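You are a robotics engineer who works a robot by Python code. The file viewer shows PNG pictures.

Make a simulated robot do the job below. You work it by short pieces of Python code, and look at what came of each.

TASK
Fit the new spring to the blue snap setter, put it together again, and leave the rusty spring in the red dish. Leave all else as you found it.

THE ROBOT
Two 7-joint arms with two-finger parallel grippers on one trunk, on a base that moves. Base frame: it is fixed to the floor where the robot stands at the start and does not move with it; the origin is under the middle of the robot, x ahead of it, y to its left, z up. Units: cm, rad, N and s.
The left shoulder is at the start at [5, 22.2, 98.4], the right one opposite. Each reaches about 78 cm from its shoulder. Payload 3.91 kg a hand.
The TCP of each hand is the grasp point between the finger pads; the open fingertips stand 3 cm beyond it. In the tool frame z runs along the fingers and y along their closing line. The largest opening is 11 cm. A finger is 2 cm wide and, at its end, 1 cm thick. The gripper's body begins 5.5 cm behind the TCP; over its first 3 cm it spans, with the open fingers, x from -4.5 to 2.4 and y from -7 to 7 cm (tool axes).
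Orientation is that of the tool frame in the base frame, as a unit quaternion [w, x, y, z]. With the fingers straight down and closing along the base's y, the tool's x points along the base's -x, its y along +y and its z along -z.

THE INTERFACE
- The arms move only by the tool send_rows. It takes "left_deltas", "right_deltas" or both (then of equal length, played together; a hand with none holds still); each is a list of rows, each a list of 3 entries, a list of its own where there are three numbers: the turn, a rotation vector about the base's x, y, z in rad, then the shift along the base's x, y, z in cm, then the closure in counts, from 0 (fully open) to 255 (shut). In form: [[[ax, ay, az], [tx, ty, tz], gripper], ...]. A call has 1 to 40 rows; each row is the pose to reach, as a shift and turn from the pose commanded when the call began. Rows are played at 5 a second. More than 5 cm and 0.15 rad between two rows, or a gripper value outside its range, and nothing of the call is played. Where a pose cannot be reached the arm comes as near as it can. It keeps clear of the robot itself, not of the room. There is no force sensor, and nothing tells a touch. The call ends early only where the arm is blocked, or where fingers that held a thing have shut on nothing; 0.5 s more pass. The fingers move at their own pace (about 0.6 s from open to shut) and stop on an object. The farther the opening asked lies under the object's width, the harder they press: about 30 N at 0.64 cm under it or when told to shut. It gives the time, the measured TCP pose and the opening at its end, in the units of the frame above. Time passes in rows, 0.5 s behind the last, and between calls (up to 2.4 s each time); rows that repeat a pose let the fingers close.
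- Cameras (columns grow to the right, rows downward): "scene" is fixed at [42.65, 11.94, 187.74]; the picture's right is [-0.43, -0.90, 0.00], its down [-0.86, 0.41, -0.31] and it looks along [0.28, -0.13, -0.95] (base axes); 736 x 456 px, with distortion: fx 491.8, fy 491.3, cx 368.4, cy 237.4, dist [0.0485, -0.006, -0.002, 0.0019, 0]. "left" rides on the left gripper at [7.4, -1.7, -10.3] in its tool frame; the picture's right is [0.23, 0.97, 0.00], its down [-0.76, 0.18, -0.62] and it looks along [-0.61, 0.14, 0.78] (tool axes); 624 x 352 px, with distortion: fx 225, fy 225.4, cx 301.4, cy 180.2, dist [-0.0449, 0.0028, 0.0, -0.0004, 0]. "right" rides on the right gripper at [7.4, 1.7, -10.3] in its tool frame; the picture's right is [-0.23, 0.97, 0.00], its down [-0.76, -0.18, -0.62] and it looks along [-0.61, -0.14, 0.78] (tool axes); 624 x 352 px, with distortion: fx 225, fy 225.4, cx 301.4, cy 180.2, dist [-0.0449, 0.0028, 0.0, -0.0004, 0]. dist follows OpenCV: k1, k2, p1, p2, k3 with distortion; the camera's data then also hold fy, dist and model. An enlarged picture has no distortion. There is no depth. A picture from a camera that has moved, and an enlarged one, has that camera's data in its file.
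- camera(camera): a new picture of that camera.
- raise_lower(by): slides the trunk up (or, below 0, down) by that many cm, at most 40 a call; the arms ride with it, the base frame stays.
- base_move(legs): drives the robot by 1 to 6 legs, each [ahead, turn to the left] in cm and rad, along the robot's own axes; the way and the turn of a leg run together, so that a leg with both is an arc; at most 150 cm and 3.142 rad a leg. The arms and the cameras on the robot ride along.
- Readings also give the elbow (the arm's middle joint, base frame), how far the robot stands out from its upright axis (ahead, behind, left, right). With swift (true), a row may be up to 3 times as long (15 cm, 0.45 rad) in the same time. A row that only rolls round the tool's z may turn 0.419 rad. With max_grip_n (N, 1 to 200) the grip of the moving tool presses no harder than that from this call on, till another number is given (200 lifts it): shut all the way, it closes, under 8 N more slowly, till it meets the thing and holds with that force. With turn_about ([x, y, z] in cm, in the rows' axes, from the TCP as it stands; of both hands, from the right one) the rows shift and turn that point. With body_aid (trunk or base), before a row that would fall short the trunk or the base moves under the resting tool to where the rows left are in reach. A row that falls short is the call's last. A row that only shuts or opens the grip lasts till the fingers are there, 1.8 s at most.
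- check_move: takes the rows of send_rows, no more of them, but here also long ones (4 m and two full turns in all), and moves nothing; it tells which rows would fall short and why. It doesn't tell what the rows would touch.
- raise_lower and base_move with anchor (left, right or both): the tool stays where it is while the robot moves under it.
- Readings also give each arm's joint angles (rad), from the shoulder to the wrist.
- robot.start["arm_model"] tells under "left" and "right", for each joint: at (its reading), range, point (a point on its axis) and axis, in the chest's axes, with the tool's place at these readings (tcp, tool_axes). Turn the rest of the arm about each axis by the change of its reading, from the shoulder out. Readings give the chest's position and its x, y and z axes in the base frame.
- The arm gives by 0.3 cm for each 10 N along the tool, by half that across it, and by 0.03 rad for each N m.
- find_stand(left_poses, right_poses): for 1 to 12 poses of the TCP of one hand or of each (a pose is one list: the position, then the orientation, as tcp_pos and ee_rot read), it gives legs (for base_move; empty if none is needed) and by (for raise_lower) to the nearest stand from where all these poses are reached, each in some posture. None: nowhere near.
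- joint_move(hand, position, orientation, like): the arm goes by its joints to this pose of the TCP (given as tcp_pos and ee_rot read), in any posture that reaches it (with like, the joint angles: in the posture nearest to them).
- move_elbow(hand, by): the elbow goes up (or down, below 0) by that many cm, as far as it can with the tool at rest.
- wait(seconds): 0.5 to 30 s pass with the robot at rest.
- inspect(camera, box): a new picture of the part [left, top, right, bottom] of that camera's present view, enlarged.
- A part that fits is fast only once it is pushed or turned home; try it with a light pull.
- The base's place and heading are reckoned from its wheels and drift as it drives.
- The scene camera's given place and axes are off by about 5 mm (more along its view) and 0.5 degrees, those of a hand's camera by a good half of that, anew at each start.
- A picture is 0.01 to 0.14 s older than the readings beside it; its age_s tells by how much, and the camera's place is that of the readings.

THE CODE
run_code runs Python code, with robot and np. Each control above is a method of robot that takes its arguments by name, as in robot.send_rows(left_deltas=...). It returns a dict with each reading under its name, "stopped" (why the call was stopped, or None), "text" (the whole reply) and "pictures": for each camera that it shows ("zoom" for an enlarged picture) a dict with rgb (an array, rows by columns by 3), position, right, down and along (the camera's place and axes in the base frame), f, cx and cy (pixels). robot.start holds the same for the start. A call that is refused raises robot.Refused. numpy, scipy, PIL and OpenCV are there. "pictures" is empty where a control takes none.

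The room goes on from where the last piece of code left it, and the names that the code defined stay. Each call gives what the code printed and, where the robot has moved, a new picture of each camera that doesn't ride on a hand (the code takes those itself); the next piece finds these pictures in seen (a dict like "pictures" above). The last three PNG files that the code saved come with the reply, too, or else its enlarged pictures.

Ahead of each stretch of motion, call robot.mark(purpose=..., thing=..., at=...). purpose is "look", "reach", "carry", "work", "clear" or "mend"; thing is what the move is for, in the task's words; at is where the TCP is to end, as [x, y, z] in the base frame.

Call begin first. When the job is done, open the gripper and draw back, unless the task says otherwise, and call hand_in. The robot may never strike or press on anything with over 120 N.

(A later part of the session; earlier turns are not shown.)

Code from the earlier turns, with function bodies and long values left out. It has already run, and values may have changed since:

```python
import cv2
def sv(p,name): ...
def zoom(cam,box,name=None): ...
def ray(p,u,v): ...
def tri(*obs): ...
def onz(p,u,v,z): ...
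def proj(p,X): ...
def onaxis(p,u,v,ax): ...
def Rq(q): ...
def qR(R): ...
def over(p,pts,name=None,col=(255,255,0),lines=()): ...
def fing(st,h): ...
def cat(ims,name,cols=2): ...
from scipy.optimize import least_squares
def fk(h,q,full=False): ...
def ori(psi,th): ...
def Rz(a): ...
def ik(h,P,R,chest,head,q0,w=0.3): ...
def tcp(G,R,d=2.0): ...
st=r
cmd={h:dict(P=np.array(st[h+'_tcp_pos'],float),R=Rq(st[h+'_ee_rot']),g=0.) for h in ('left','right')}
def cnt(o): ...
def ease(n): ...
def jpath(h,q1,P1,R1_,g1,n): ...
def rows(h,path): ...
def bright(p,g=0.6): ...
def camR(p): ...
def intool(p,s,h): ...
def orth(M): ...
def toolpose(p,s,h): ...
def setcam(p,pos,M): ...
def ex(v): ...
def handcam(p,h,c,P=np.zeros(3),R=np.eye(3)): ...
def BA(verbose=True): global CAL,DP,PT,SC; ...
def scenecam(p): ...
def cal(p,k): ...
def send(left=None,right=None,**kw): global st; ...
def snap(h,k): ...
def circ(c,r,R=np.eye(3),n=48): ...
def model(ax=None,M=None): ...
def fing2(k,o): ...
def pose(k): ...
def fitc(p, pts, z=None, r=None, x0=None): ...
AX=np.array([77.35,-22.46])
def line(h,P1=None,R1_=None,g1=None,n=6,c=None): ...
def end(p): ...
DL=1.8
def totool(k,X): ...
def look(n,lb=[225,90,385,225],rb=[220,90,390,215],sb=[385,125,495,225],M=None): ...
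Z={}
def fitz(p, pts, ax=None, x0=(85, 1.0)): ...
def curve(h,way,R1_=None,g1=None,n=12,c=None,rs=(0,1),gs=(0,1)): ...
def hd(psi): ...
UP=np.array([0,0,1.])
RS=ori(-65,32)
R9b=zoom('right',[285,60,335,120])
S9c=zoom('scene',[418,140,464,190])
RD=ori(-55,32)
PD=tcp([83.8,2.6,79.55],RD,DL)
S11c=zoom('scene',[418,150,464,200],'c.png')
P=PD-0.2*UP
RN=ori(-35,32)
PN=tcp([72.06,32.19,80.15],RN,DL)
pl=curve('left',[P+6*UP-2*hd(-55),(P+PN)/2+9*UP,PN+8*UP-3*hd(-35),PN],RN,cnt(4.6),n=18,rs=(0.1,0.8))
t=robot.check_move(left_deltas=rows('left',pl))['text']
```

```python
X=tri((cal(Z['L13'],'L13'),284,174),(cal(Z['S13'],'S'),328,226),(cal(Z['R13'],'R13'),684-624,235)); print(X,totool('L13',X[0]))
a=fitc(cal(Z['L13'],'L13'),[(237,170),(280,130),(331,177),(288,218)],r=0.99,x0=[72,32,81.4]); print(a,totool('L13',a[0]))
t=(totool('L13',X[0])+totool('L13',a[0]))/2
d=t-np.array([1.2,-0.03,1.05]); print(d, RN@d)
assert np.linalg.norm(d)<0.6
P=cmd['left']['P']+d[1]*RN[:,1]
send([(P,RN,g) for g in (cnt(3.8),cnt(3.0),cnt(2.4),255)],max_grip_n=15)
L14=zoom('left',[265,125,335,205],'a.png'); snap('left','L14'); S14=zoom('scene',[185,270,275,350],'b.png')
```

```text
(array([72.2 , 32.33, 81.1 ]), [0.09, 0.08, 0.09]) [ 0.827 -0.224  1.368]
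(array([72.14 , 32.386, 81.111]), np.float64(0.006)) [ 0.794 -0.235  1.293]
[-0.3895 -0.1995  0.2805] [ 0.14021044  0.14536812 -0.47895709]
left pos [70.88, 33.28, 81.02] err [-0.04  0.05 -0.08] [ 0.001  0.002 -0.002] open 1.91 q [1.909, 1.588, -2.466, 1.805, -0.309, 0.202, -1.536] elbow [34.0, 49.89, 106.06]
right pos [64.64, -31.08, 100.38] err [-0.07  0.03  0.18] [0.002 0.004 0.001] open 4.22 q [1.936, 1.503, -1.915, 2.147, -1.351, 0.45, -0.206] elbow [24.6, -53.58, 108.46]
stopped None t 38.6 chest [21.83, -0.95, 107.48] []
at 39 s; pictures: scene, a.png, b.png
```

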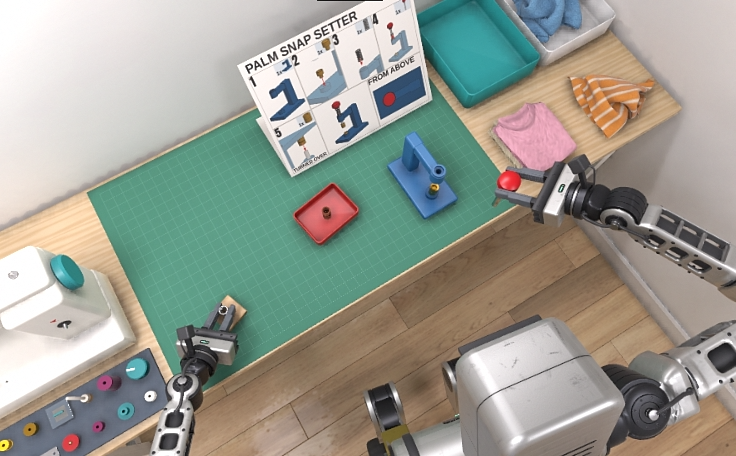

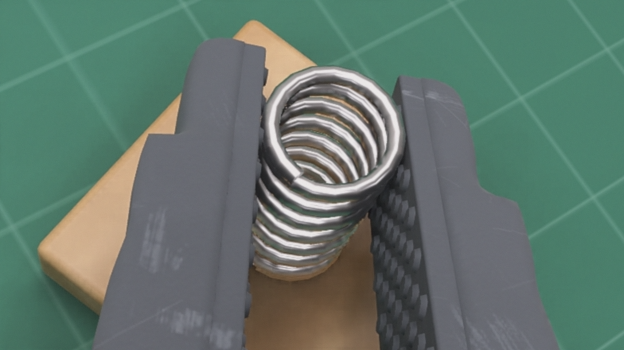

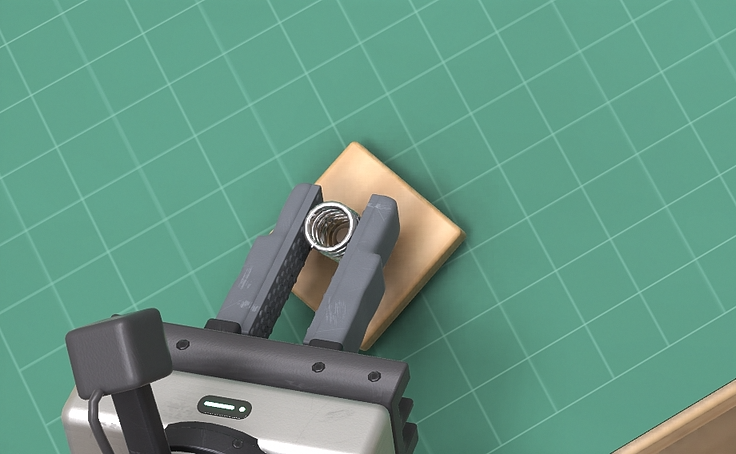

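```python
PI=tcp([77.33,-22.43,94.6],RS,DL)
robot.mark(purpose='carry',thing='new spring, to its seat on the snap setter',at=[float(x) for x in PI-1.3*UP])
send(line('left',cmd['left']['P']+3.5*UP,n=6))
look(15,lb=[250,115,350,215],rb=[105,60,175,125],sb=[185,270,275,350])
```

```text
left pos [70.8, 33.12, 84.65] err [-0.12 -0.11  0.05] [ 0.001  0.002 -0.005] open 1.89 q [1.759, 1.648, -2.194, 1.861, -0.791, 0.265, -1.045] elbow [32.55, 49.89, 106.26]
right pos [64.64, -31.08, 100.38] err [-0.07  0.03  0.18] [0.002 0.004 0.001] open 4.22 q [1.929, 1.503, -1.92, 2.147, -1.353, 0.442, -0.209] elbow [24.44, -53.6, 108.47]
stopped None t 40.1 chest [21.81, -1.11, 107.7] []
at 40 s; pictures: scene, a.png, b.png
```

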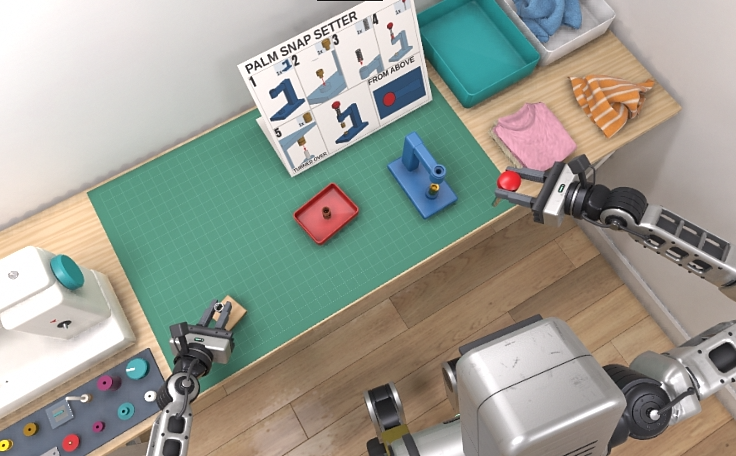

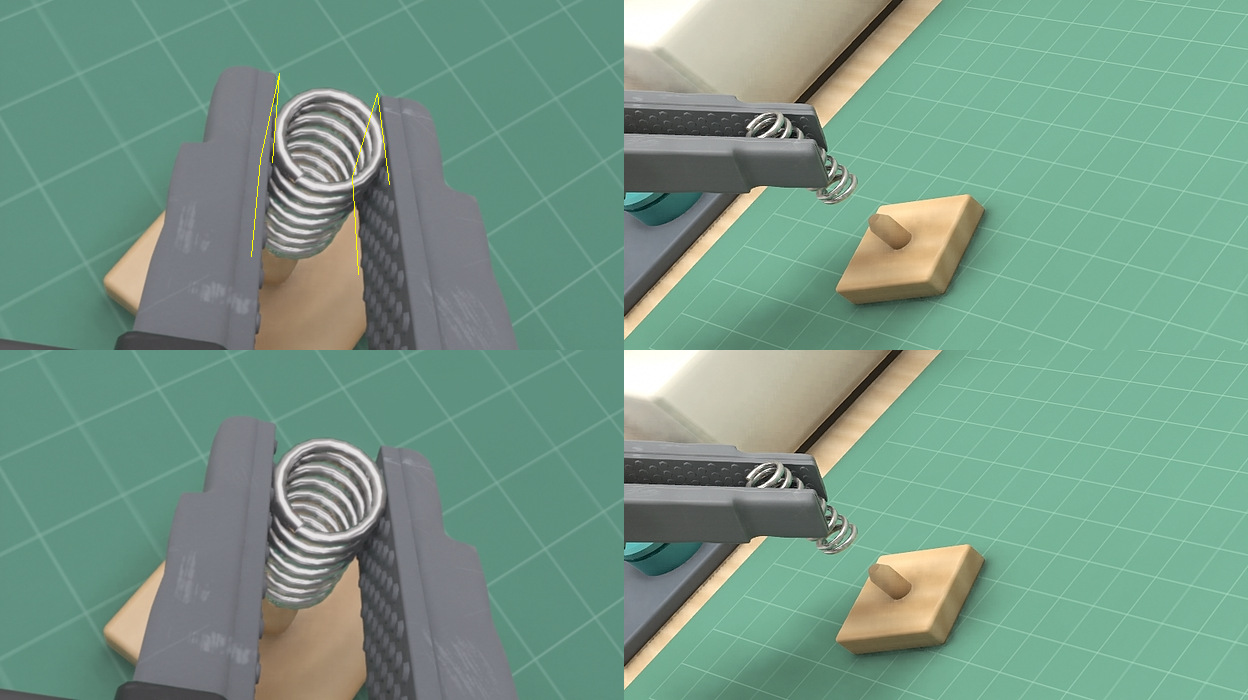

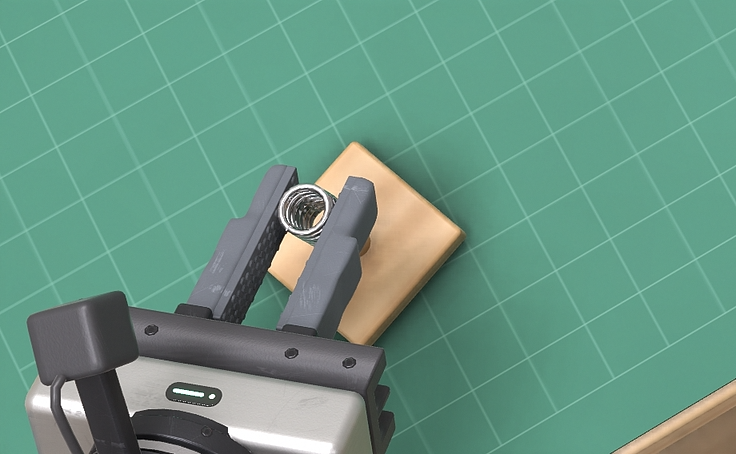

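```python
P=cmd['left']['P']; PI=tcp([77.36,-22.42,94.45],RS,DL)
pl=curve('left',[P+[0,-4,7],PI+4*UP+[-2,12,0],PI+3*UP,PI],RS,n=22,rs=(0.0,0.85))
print([tuple((a[0]+DL*a[1][:,2]).round(1).tolist()) for a in pl])
t=robot.check_move(left_deltas=rows('left',pl))['text']; print(t)
assert 'every row' in t
send(pl)
MOD=[(90.8,1.47),(90.8,1.085),(91.4,0.97),(95.3,0.97)]
look(16,lb=[265,125,335,215],rb=[280,55,340,120],sb=[418,140,464,190])
```

```text
[(72.2, 32.2, 83.9), (72.2, 31.6, 84.7), (72.2, 30.5, 86.0), (72.3, 28.8, 87.4), (72.5, 26.2, 89.0), (72.7, 23.0, 90.5), (73.0, 19.6, 91.8), (73.2, 16.1, 92.9), (73.5, 12.6, 93.8), (73.8, 9.0, 94.5), (74.1, 5.4, 95.2), (74.4, 1.9, 95.9), (74.7, -1.7, 96.5), (75.0, -5.3, 97.1), (75.4, -8.9, 97.6), (75.8, -12.4, 97.9), (76.3, -15.9, 98.0), (76.8, -18.8, 97.6), (77.1, -20.9, 96.8), (77.3, -22.1, 95.7), (77.4, -22.4, 94.8), (77.4, -22.4, 94.4)]
every row is in reach
left pos [76.81, -21.19, 95.43] err [ 0.1  -0.15  0.03] [ 0.002 -0.007  0.001] open 1.89 q [1.656, 0.168, -1.772, 1.326, -1.709, 0.414, 0.305] elbow [59.02, 19.83, 109.99]
right pos [64.64, -31.08, 100.38] err [-0.07  0.03  0.18] [ 0.001  0.005 -0.003] open 4.22 q [1.93, 1.503, -1.918, 2.147, -1.353, 0.443, -0.208] elbow [24.44, -53.6, 108.47]
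stopped None t 45.1 chest [21.92, -1.28, 107.54] []
at 45 s; pictures: scene, a.png, b.png
```

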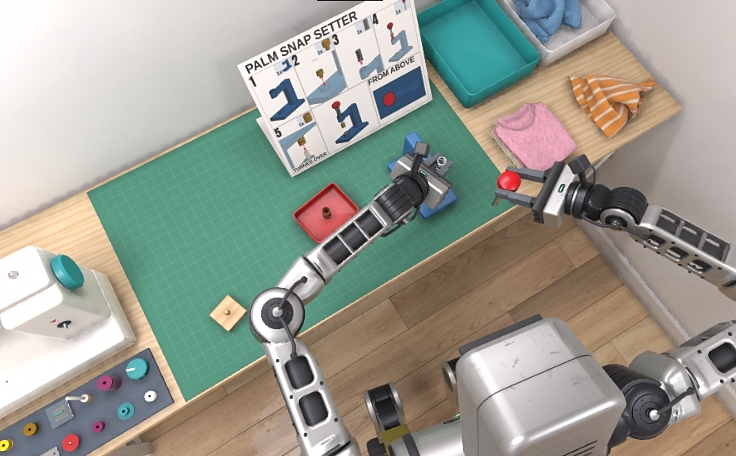

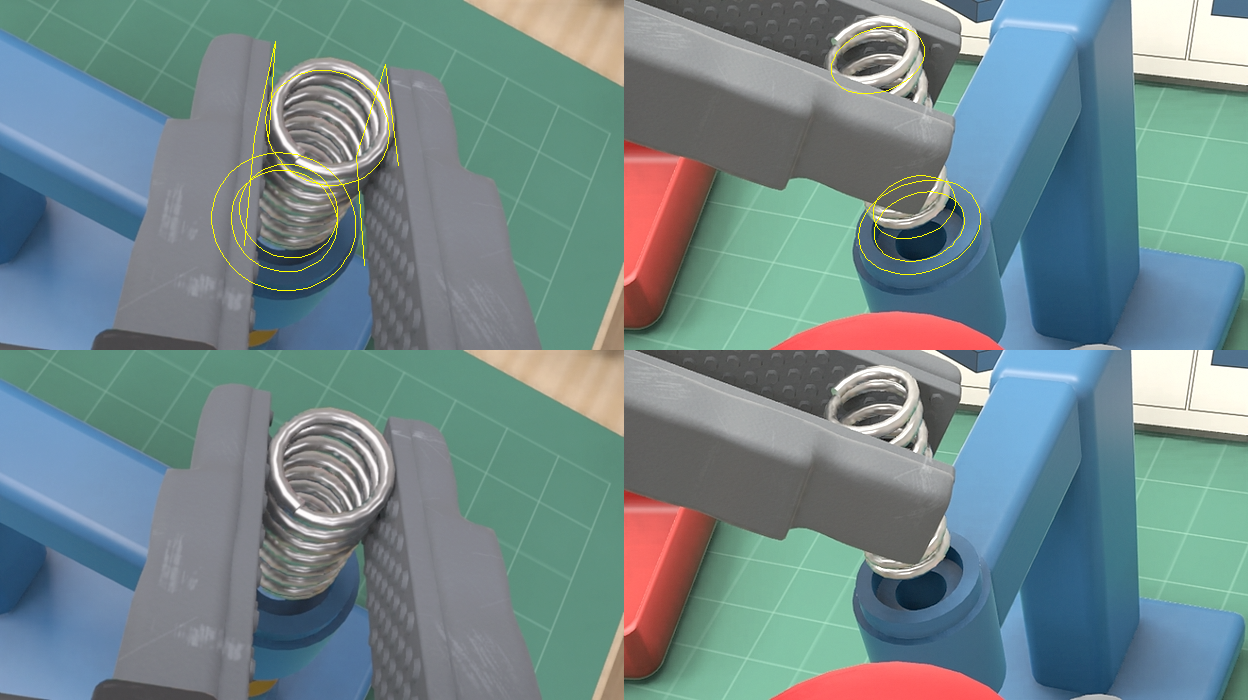

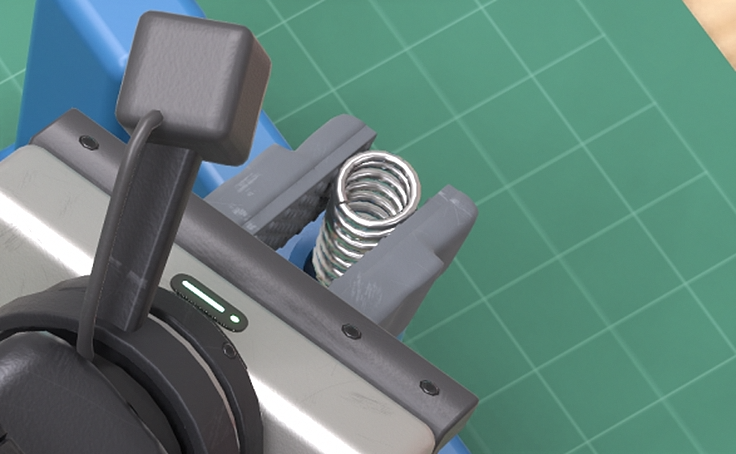

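```python
def fitm(views,x0,r=None):
    def f(x):
        rr=x[3] if r is None else r
        return [np.linalg.norm(onz(p,u,v,x[2])[:2]-x[:2])-rr for p,pts in views for u,v in pts]+([] if r is None else [x[3]-r])
    s=least_squares(f,x0); return s.x.round(3),float(np.abs(s.fun).max().round(3))
def up(p,k=2,g=0.7):
    q=dict(bright(p,g)); q['rgb']=cv2.resize(q['rgb'],None,fx=k,fy=k,interpolation=cv2.INTER_CUBIC); q['f']=p['f']*k; q['cx']=(p['cx']+.5)*k-.5; q['cy']=(p['cy']+.5)*k-.5; return q
Lz=up(zoom('left',[275,150,320,200])); Rz_=up(zoom('right',[295,85,328,110])); sv(Lz,'a.png'); sv(Rz_,'b.png')
```

```text
at 45 s; pictures: a.png, b.png
```

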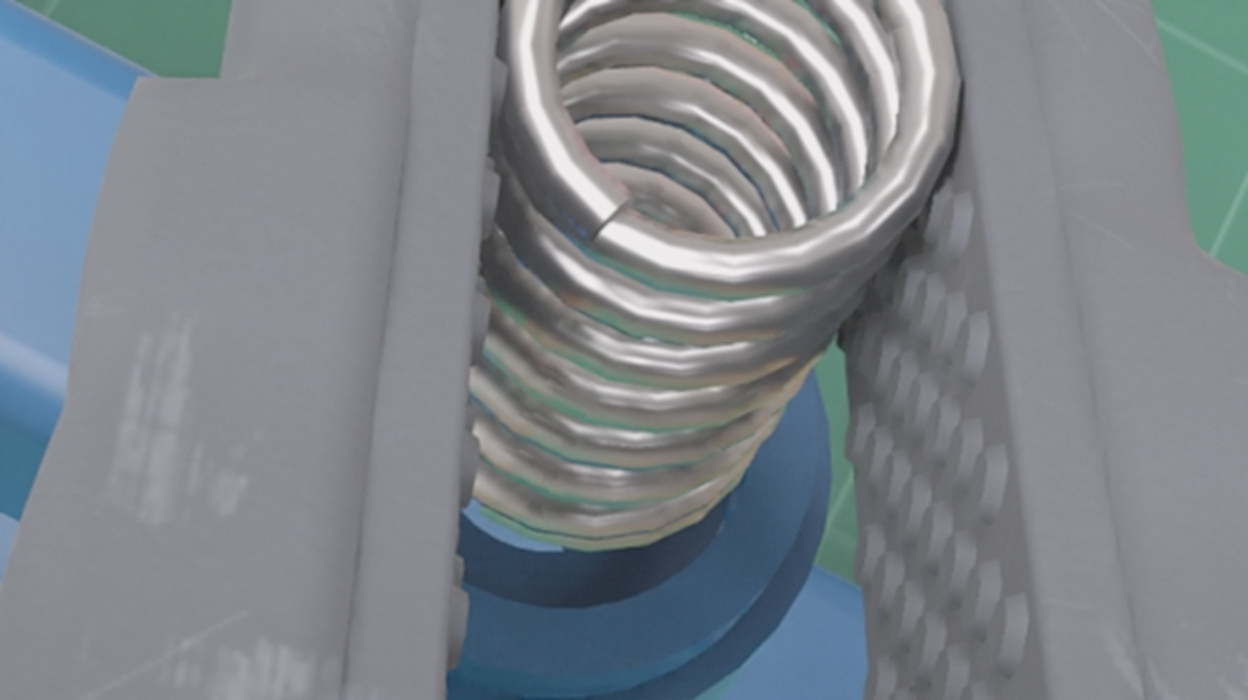

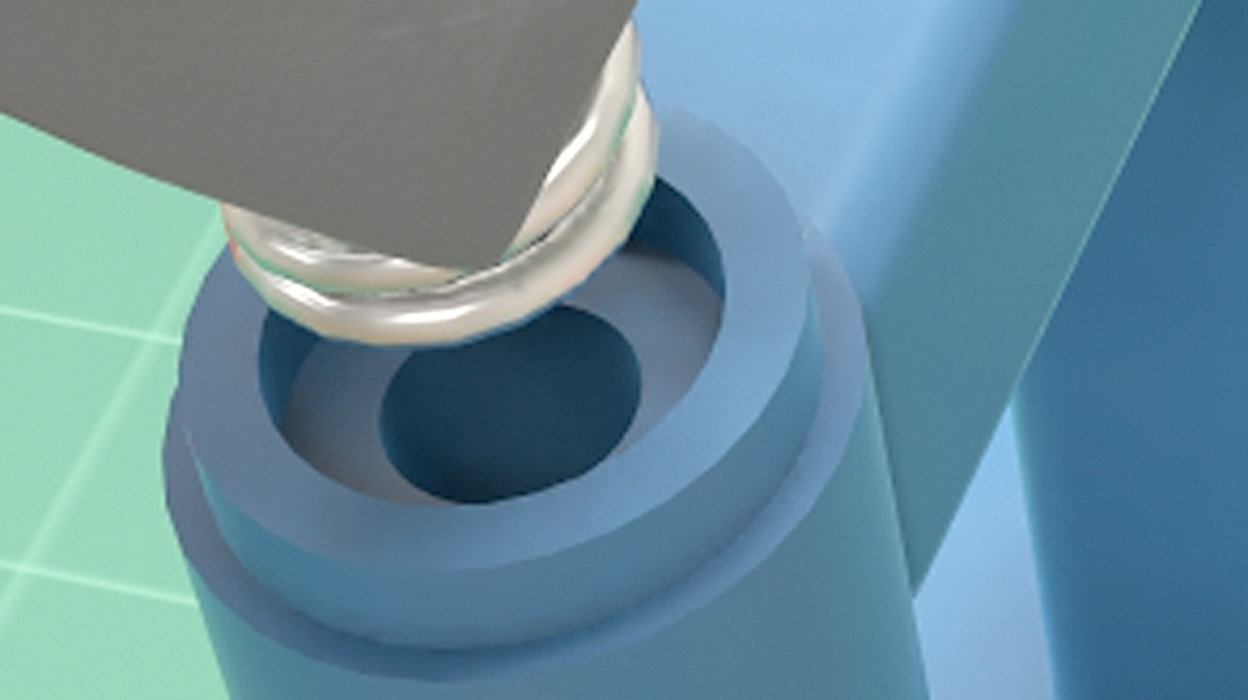

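```python
ql=cal(Lz,'L16'); qr=cal(Rz_,'R16')
lipL=[(470,587),(520,604),(570,608),(630,598),(690,563),(722,520)]; lipR=[(268,310),(260,370),(285,437),(350,490),(430,505),(520,493),(610,455),(690,385),(724,300),(708,225),(660,178)]
spL=[(478,502),(530,535),(600,550),(660,540),(710,513),(745,470)]; spR=[(230,245),(270,305),(330,338),(410,347),(500,330),(580,283),(640,210),(659,140)]
a=fitm([(ql,lipL),(qr,lipR)],[*AX,90.8,1.08]); b=fitm([(ql,spL),(qr,spR)],[*AX,91.4,0.97]); print(a,b,b[0]-a[0])
print(fitm([(qr,[(380,415),(400,365),(570,305),(640,375),(620,440),(480,502),(405,478)])],[*AX,90.3,0.6],r=0.6))
print(fitz(qr,[(380,415),(400,365),(570,305),(640,375),(620,440),(480,502),(405,478)],ax=a[0][:2],x0=(90.3,0.6)))
print('top',tri((cal(Z['L16'],'L16'),332,467-350),(cal(Z['R16'],'R16'),875-624,401-350)))
```

```text
(array([ 77.347, -22.47 ,  90.873,   1.062]), 0.086) (array([ 77.268, -22.458,  91.735,   0.917]), 0.124) [-0.079  0.012  0.862 -0.145]
(array([ 76.613, -23.01 ,  91.26 ,   0.6  ]), 0.006)
(array([ 9.039e+01,  6.260e-01, -4.500e-02]), np.float64(0.006))
top (array([ 77.34, -22.49,  95.54]), [0.03, 0.03])
at 45 s; pictures: none, as the robot has not moved
```

```python
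P=cmd['left']['P']+[0.06,-0.005,0]
send(curve('left',[P-0.2*UP,P-1.22*UP],n=6))
MOD=[(90.85,1.47),(90.85,1.085),(94.2,0.97)]
look(17,lb=[265,125,335,215],rb=[285,60,335,120],sb=[418,140,464,190])
```

```text
left pos [76.81, -21.04, 94.56] err [0.04 0.   0.38] [-0.003 -0.011 -0.004] open 1.89 q [1.639, 0.169, -1.778, 1.323, -1.731, 0.394, 0.309] elbow [59.38, 20.16, 109.01]
right pos [64.6, -31.07, 100.41] err [-0.11  0.04  0.21] [ 0.001  0.004 -0.002] open 4.22 q [1.93, 1.503, -1.918, 2.147, -1.353, 0.443, -0.208] elbow [24.44, -53.6, 108.47]
stopped None t 46.5 chest [21.88, -1.27, 107.55] []
at 47 s; pictures: scene, a.png, b.png
```

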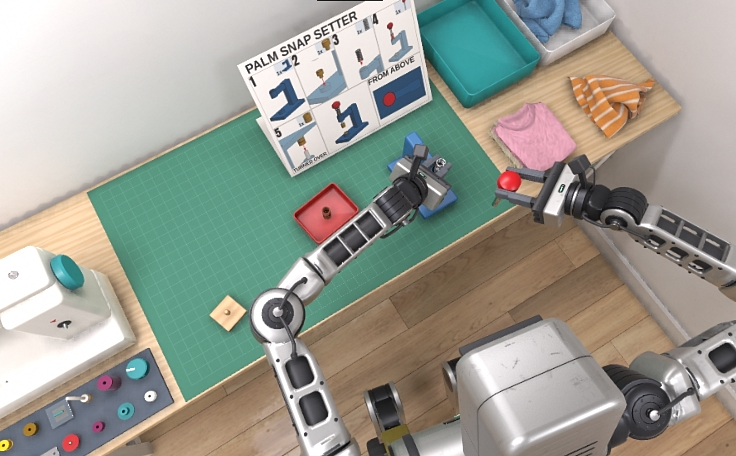

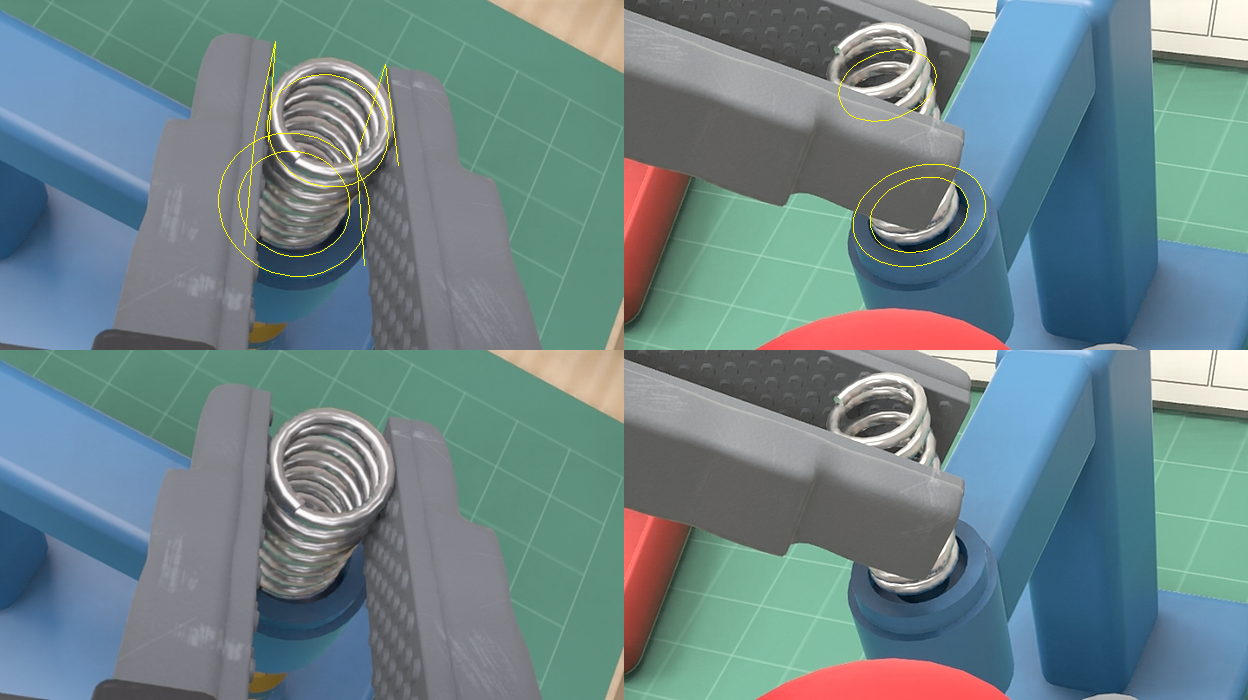

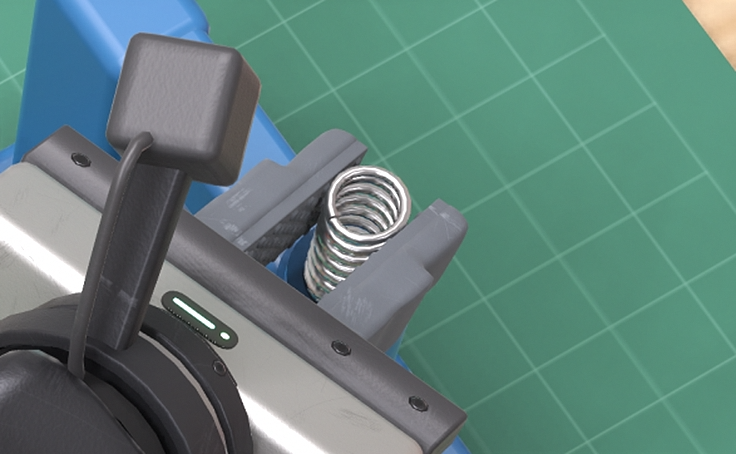

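```python
Lz=up(zoom('left',[275,150,320,200])); Rz2=up(zoom('right',[295,85,328,110])); sv(Lz,'a.png'); sv(Rz2,'b.png')
print('top',tri((cal(Z['L17'],'L17'),332,467-350),(cal(Z['R17'],'R16'),877-624,411-350)), tri((cal(Z['S17'],'S'),369,206),(cal(Z['R17'],'R16'),877-624,411-350)))
print('old top',tri((cal(S9c,'S'),368,216),(cal(R9b,'R16'),258,82)))
print('before',tri((cal(Z['S16'],'S'),378,190),(cal(Z['R16'],'R16'),875-624,401-350)))
print('lip',tri((cal(S11c,'S'),349,186),(cal(Rz_,'R16'),492,330)))
```

```text
top (array([ 77.37, -22.4 ,  94.71]), [0.01, 0.01]) (array([ 77.31, -22.4 ,  94.72]), [0.04, 0.04])
old top (array([ 77.27, -22.42,  94.28]), [0.04, 0.04])
before (array([ 77.26, -22.48,  95.54]), [0.04, 0.04])
lip (array([ 77.29, -22.47,  90.89]), [0.01, 0.01])
at 47 s; pictures: a.png, b.png
```

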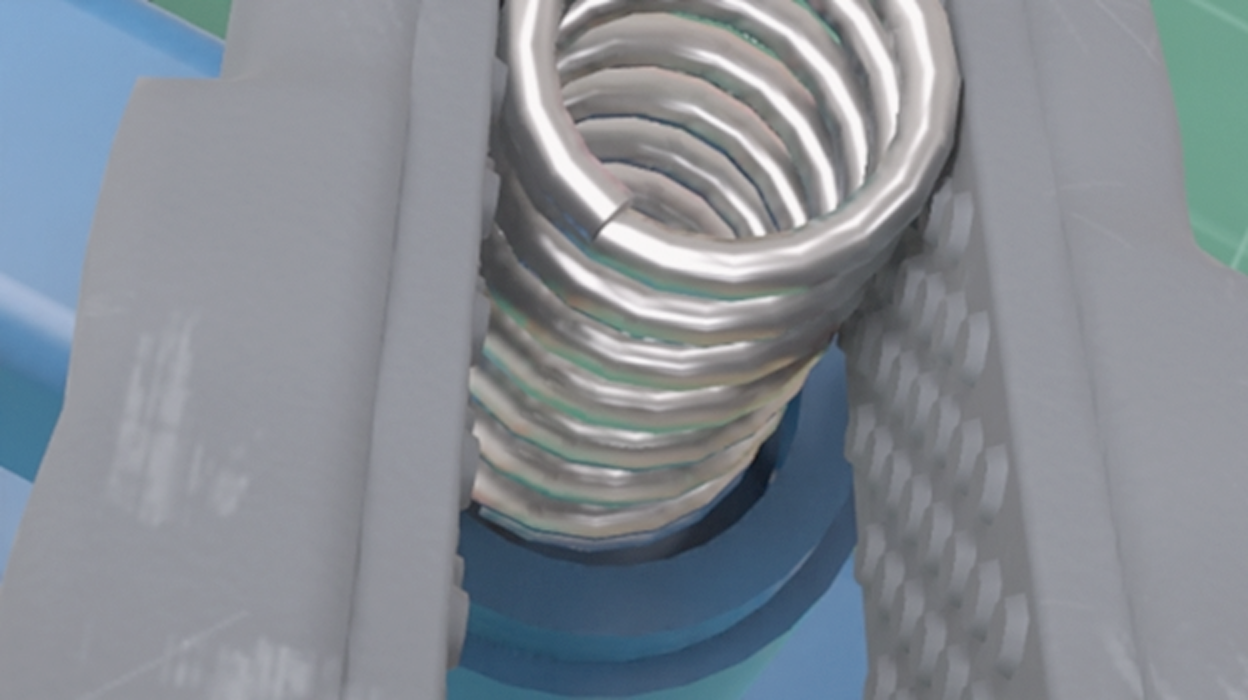

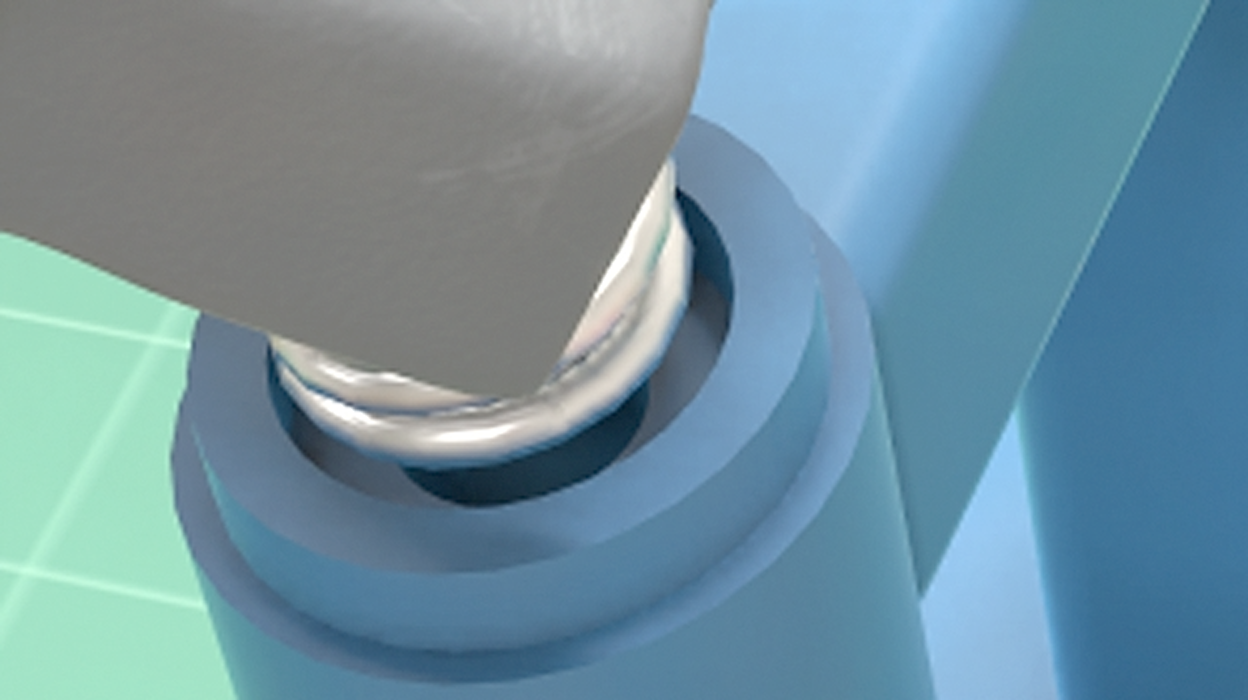

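```python
ql=cal(Lz,'L17'); qr=cal(Rz2,'R17')
lipL=[(472,513),(520,548),(570,562),(620,564),(680,553),(740,520),(782,460),(800,400)]; lipR=[(267,365),(290,438),(355,493),(440,509),(525,498),(618,460),(697,390),(733,300),(716,230),(680,188)]
spL=[(478,508),(530,538),(600,552),(660,540),(710,513),(745,470)]; spR=[(274,370),(305,422),(365,457),(445,468),(530,452),(610,410),(672,335),(693,260)]
a=fitm([(ql,lipL),(qr,lipR)],[*AX,90.8,1.08]); b=fitm([(ql,spL),(qr,spR)],[*AX,91.4,0.97]); print(a,b,b[0]-a[0])
for q,l,s in ((ql,lipL,spL),(qr,lipR,spR)):
    A=fitc(q,l,z=90.87)
    for z in (90.85,90.95): 
        B=fitc(q,s,z=z); print(A,B,B[0]-A[0])
```

```text
(array([ 77.32 , -22.474,  90.874,   1.072]), 0.063) (array([ 77.339, -22.378,  90.937,   0.947]), 0.079) [ 0.019  0.096  0.063 -0.125]
(array([ 77.366, -22.504,   1.087]), np.float64(0.013)) (array([ 77.385, -22.432,   0.955]), np.float64(0.004)) [ 0.019  0.072 -0.132]
(array([ 77.366, -22.504,   1.087]), np.float64(0.013)) (array([ 77.379, -22.392,   0.949]), np.float64(0.004)) [ 0.013  0.112 -0.138]
(array([ 77.321, -22.428,   1.106]), np.float64(0.017)) (array([ 77.437, -22.259,   1.005]), np.float64(0.015)) [ 0.116  0.169 -0.101]
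(array([ 77.321, -22.428,   1.106]), np.float64(0.017)) (array([ 77.353, -22.328,   1.   ]), np.float64(0.015)) [ 0.032  0.1   -0.106]
at 47 s; pictures: none, as the robot has not moved
```

```python
P=cmd['left']['P']+[-0.03,-0.08,0]
robot.mark(purpose='mend',thing='new spring, caught on the rim of its seat',at=[float(x) for x in P])
send(curve('left',[cmd['left']['P']+0.45*UP,P+0.5*UP],n=3))
snap('left','L18'); snap('right','R18')
Lz=up(zoom('left',[275,150,320,200])); Rz2=up(zoom('right',[295,85,328,110])); sv(Lz,'a.png'); sv(Rz2,'b.png')
```

```text
left pos [76.78, -21.03, 94.44] err [ 0.04  0.09 -0.24] [ 0.001 -0.007 -0.002] open 1.89 q [1.641, 0.169, -1.777, 1.328, -1.731, 0.403, 0.316] elbow [59.49, 19.82, 109.26]
right pos [64.64, -31.08, 100.38] err [-0.07  0.03  0.18] [ 0.001  0.005 -0.003] open 4.22 q [1.93, 1.503, -1.918, 2.147, -1.353, 0.445, -0.208] elbow [24.72, -53.67, 108.18]
stopped None t 47.4 chest [21.92, -1.28, 107.53] []
at 47 s; pictures: scene, a.png, b.png
```

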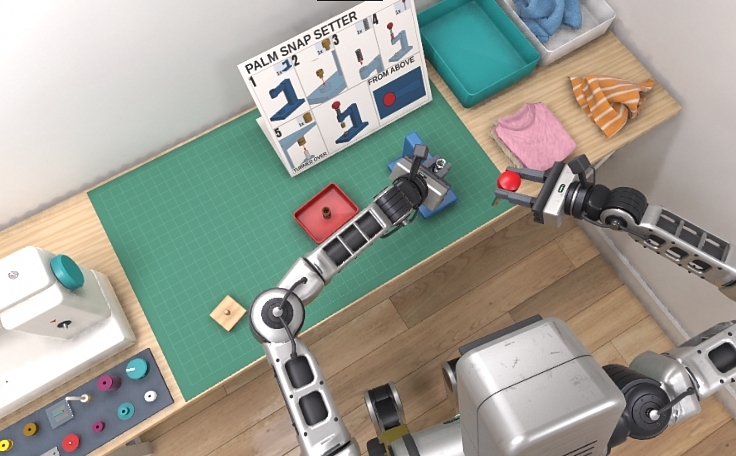

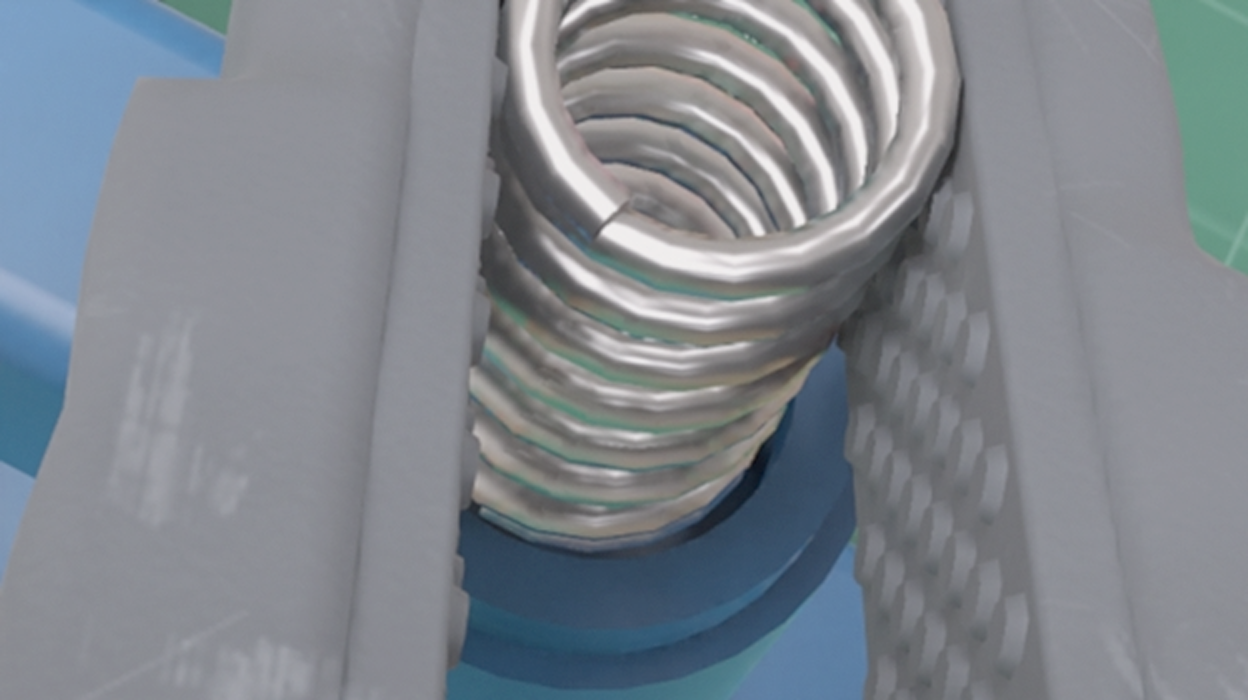

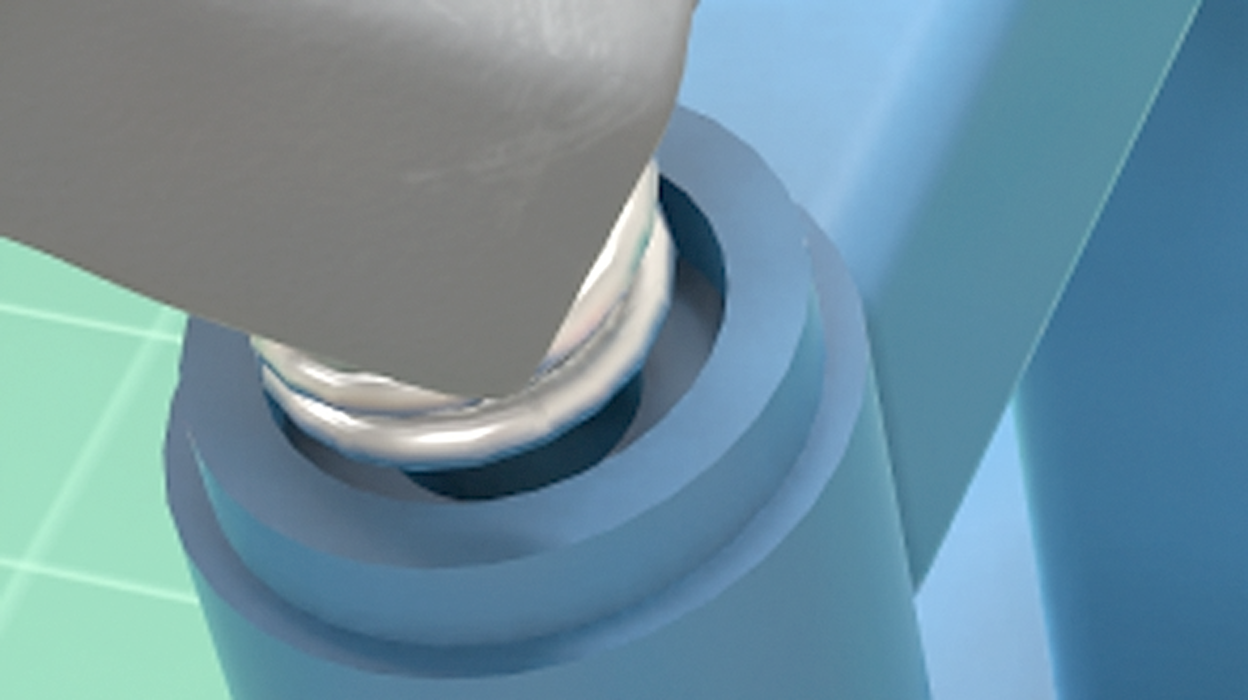

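```python
P=cmd['left']['P']+[0.0,-0.15,0.05]
send([(P,RS,255),(P,RS,255)])
snap('left','L19'); snap('right','R19')
Lz=up(zoom('left',[275,150,320,200])); Rz2=up(zoom('right',[295,85,328,110])); sv(Lz,'a.png'); sv(Rz2,'b.png')
```

```text
left pos [76.68, -21.28, 94.56] err [-0.06 -0.01 -0.17] [-0.    -0.006 -0.003] open 1.89 q [1.642, 0.164, -1.775, 1.319, -1.723, 0.405, 0.305] elbow [59.03, 19.77, 109.3]
right pos [64.65, -31.08, 100.39] err [-0.06  0.03  0.19] [0.002 0.004 0.001] open 4.22 q [1.93, 1.503, -1.918, 2.147, -1.353, 0.445, -0.208] elbow [24.34, -53.47, 108.34]
stopped None t 48.0 chest [21.92, -1.28, 107.54] []
at 48 s; pictures: scene, a.png, b.png
```

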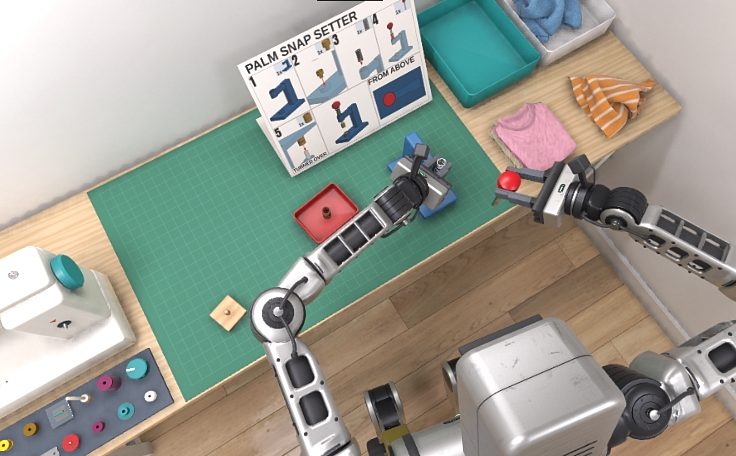

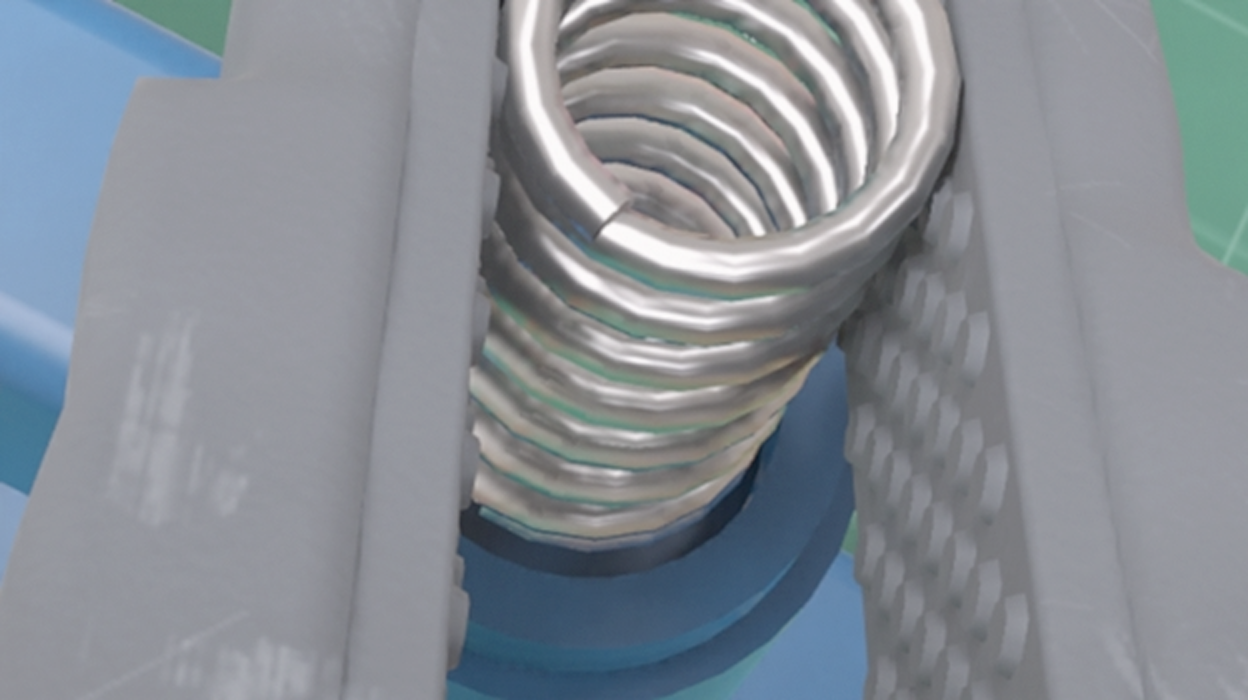

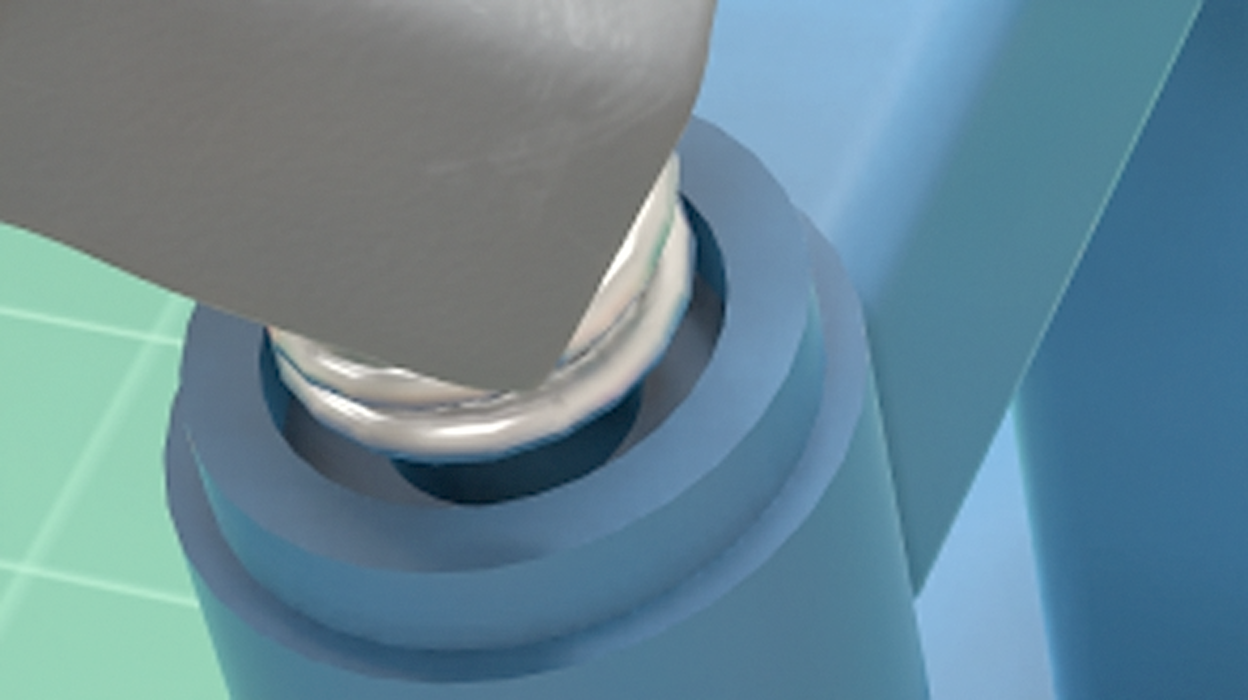

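```python
P=cmd['left']['P']+[0.0,-0.02,-0.52]
robot.mark(purpose='carry',thing='new spring, into its seat',at=[float(x) for x in P])
send(line('left',P,n=4))
snap('left','L20'); snap('right','R20')
Lz=up(zoom('left',[275,150,320,200])); Rz2=up(zoom('right',[285,60,335,120])); sv(Lz,'a.png'); sv(Rz2,'b.png'); S20=zoom('scene',[418,140,464,190],'c.png')
```

```text
left pos [76.82, -21.27, 94.23] err [0.08 0.02 0.02] [-0.    -0.004 -0.002] open 1.89 q [1.632, 0.161, -1.778, 1.318, -1.737, 0.398, 0.314] elbow [59.24, 19.32, 109.11]
right pos [64.64, -31.08, 100.38] err [-0.07  0.03  0.18] [0.002 0.004 0.001] open 4.22 q [1.93, 1.503, -1.918, 2.147, -1.353, 0.445, -0.208] elbow [24.34, -53.47, 108.34]
stopped None t 49.0 chest [21.92, -1.28, 107.54] []
at 49 s; pictures: scene, a.png, b.png, c.png
```

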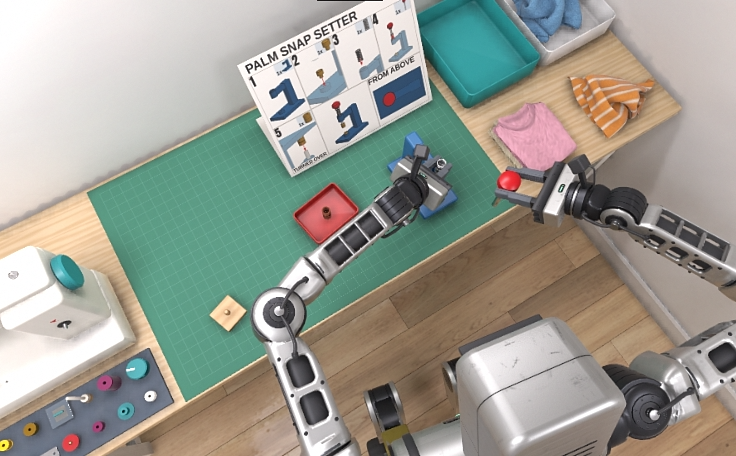

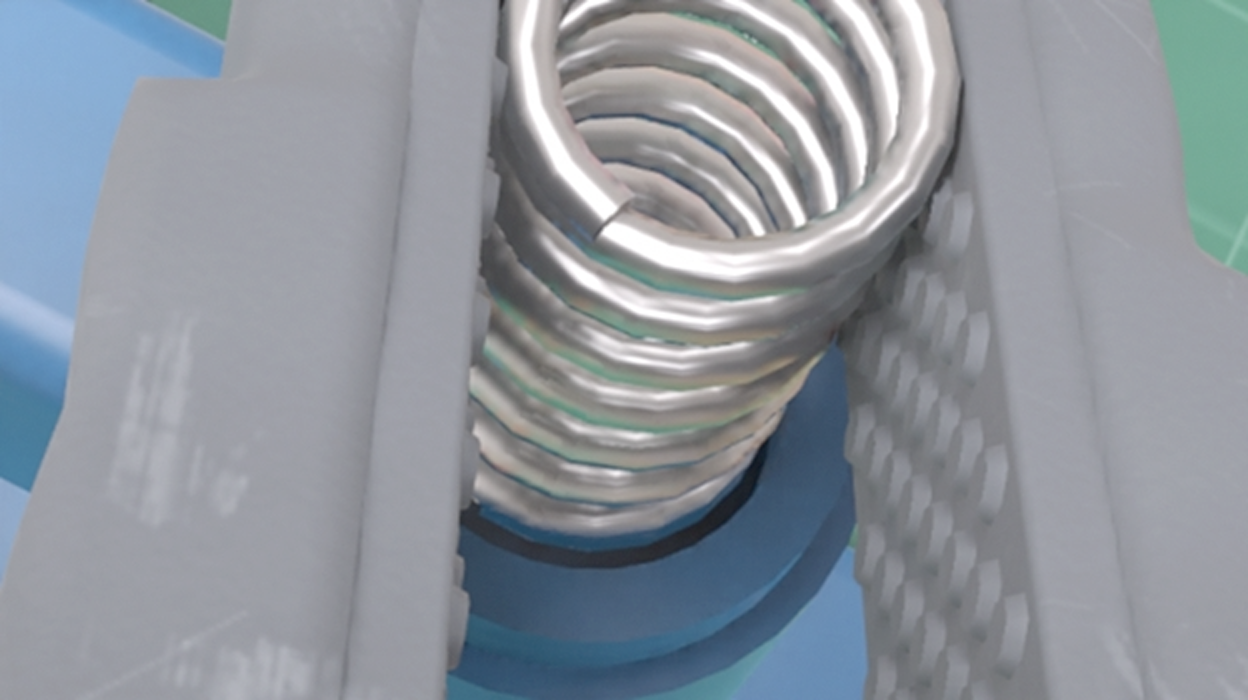

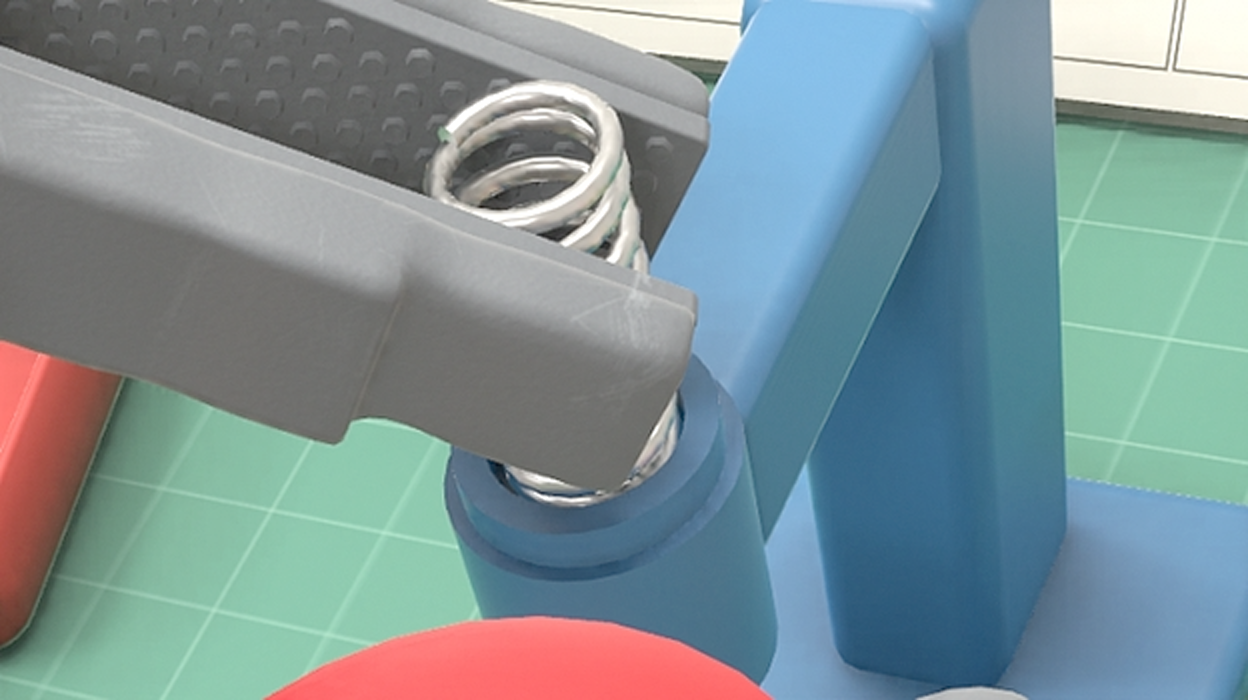

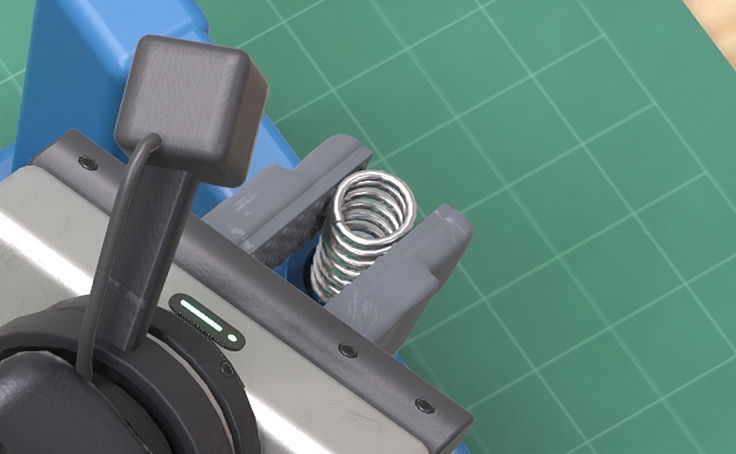

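```python
print('top',tri((cal(S20,'S'),375,210),(cal(Rz2,'R16'),525,155)))
P=cmd['left']['P']-0.1*UP
robot.mark(purpose='clear',thing='new spring',at=[float(x) for x in P])
send([(P,RS,255),(P,RS,cnt(2.3)),(P,RS,cnt(3.1)),(P,RS,cnt(4.0))])
S21=zoom('scene',[418,140,464,190]); R21=zoom('right',[285,60,335,120]); L21=zoom('left',[265,125,335,205])
cat([over(p,[]) for p in (S21,S9c,R21,R9b)],'a.png')
```

```text
top (array([ 77.26, -22.58,  94.44]), [0.03, 0.03])
left pos [76.53, -21.29, 94.1] err [-0.21  0.   -0.01] [-0.    -0.004 -0.002] open 3.99 q [1.634, 0.162, -1.778, 1.321, -1.742, 0.398, 0.323] elbow [59.45, 19.83, 109.04]
right pos [64.64, -31.08, 100.38] err [-0.07  0.03  0.18] [0.002 0.004 0.001] open 4.22 q [1.93, 1.503, -1.918, 2.147, -1.353, 0.445, -0.208] elbow [24.34, -53.47, 108.34]
stopped None t 50.3 chest [21.92, -1.28, 107.54] []
at 50 s; pictures: scene, a.png
```

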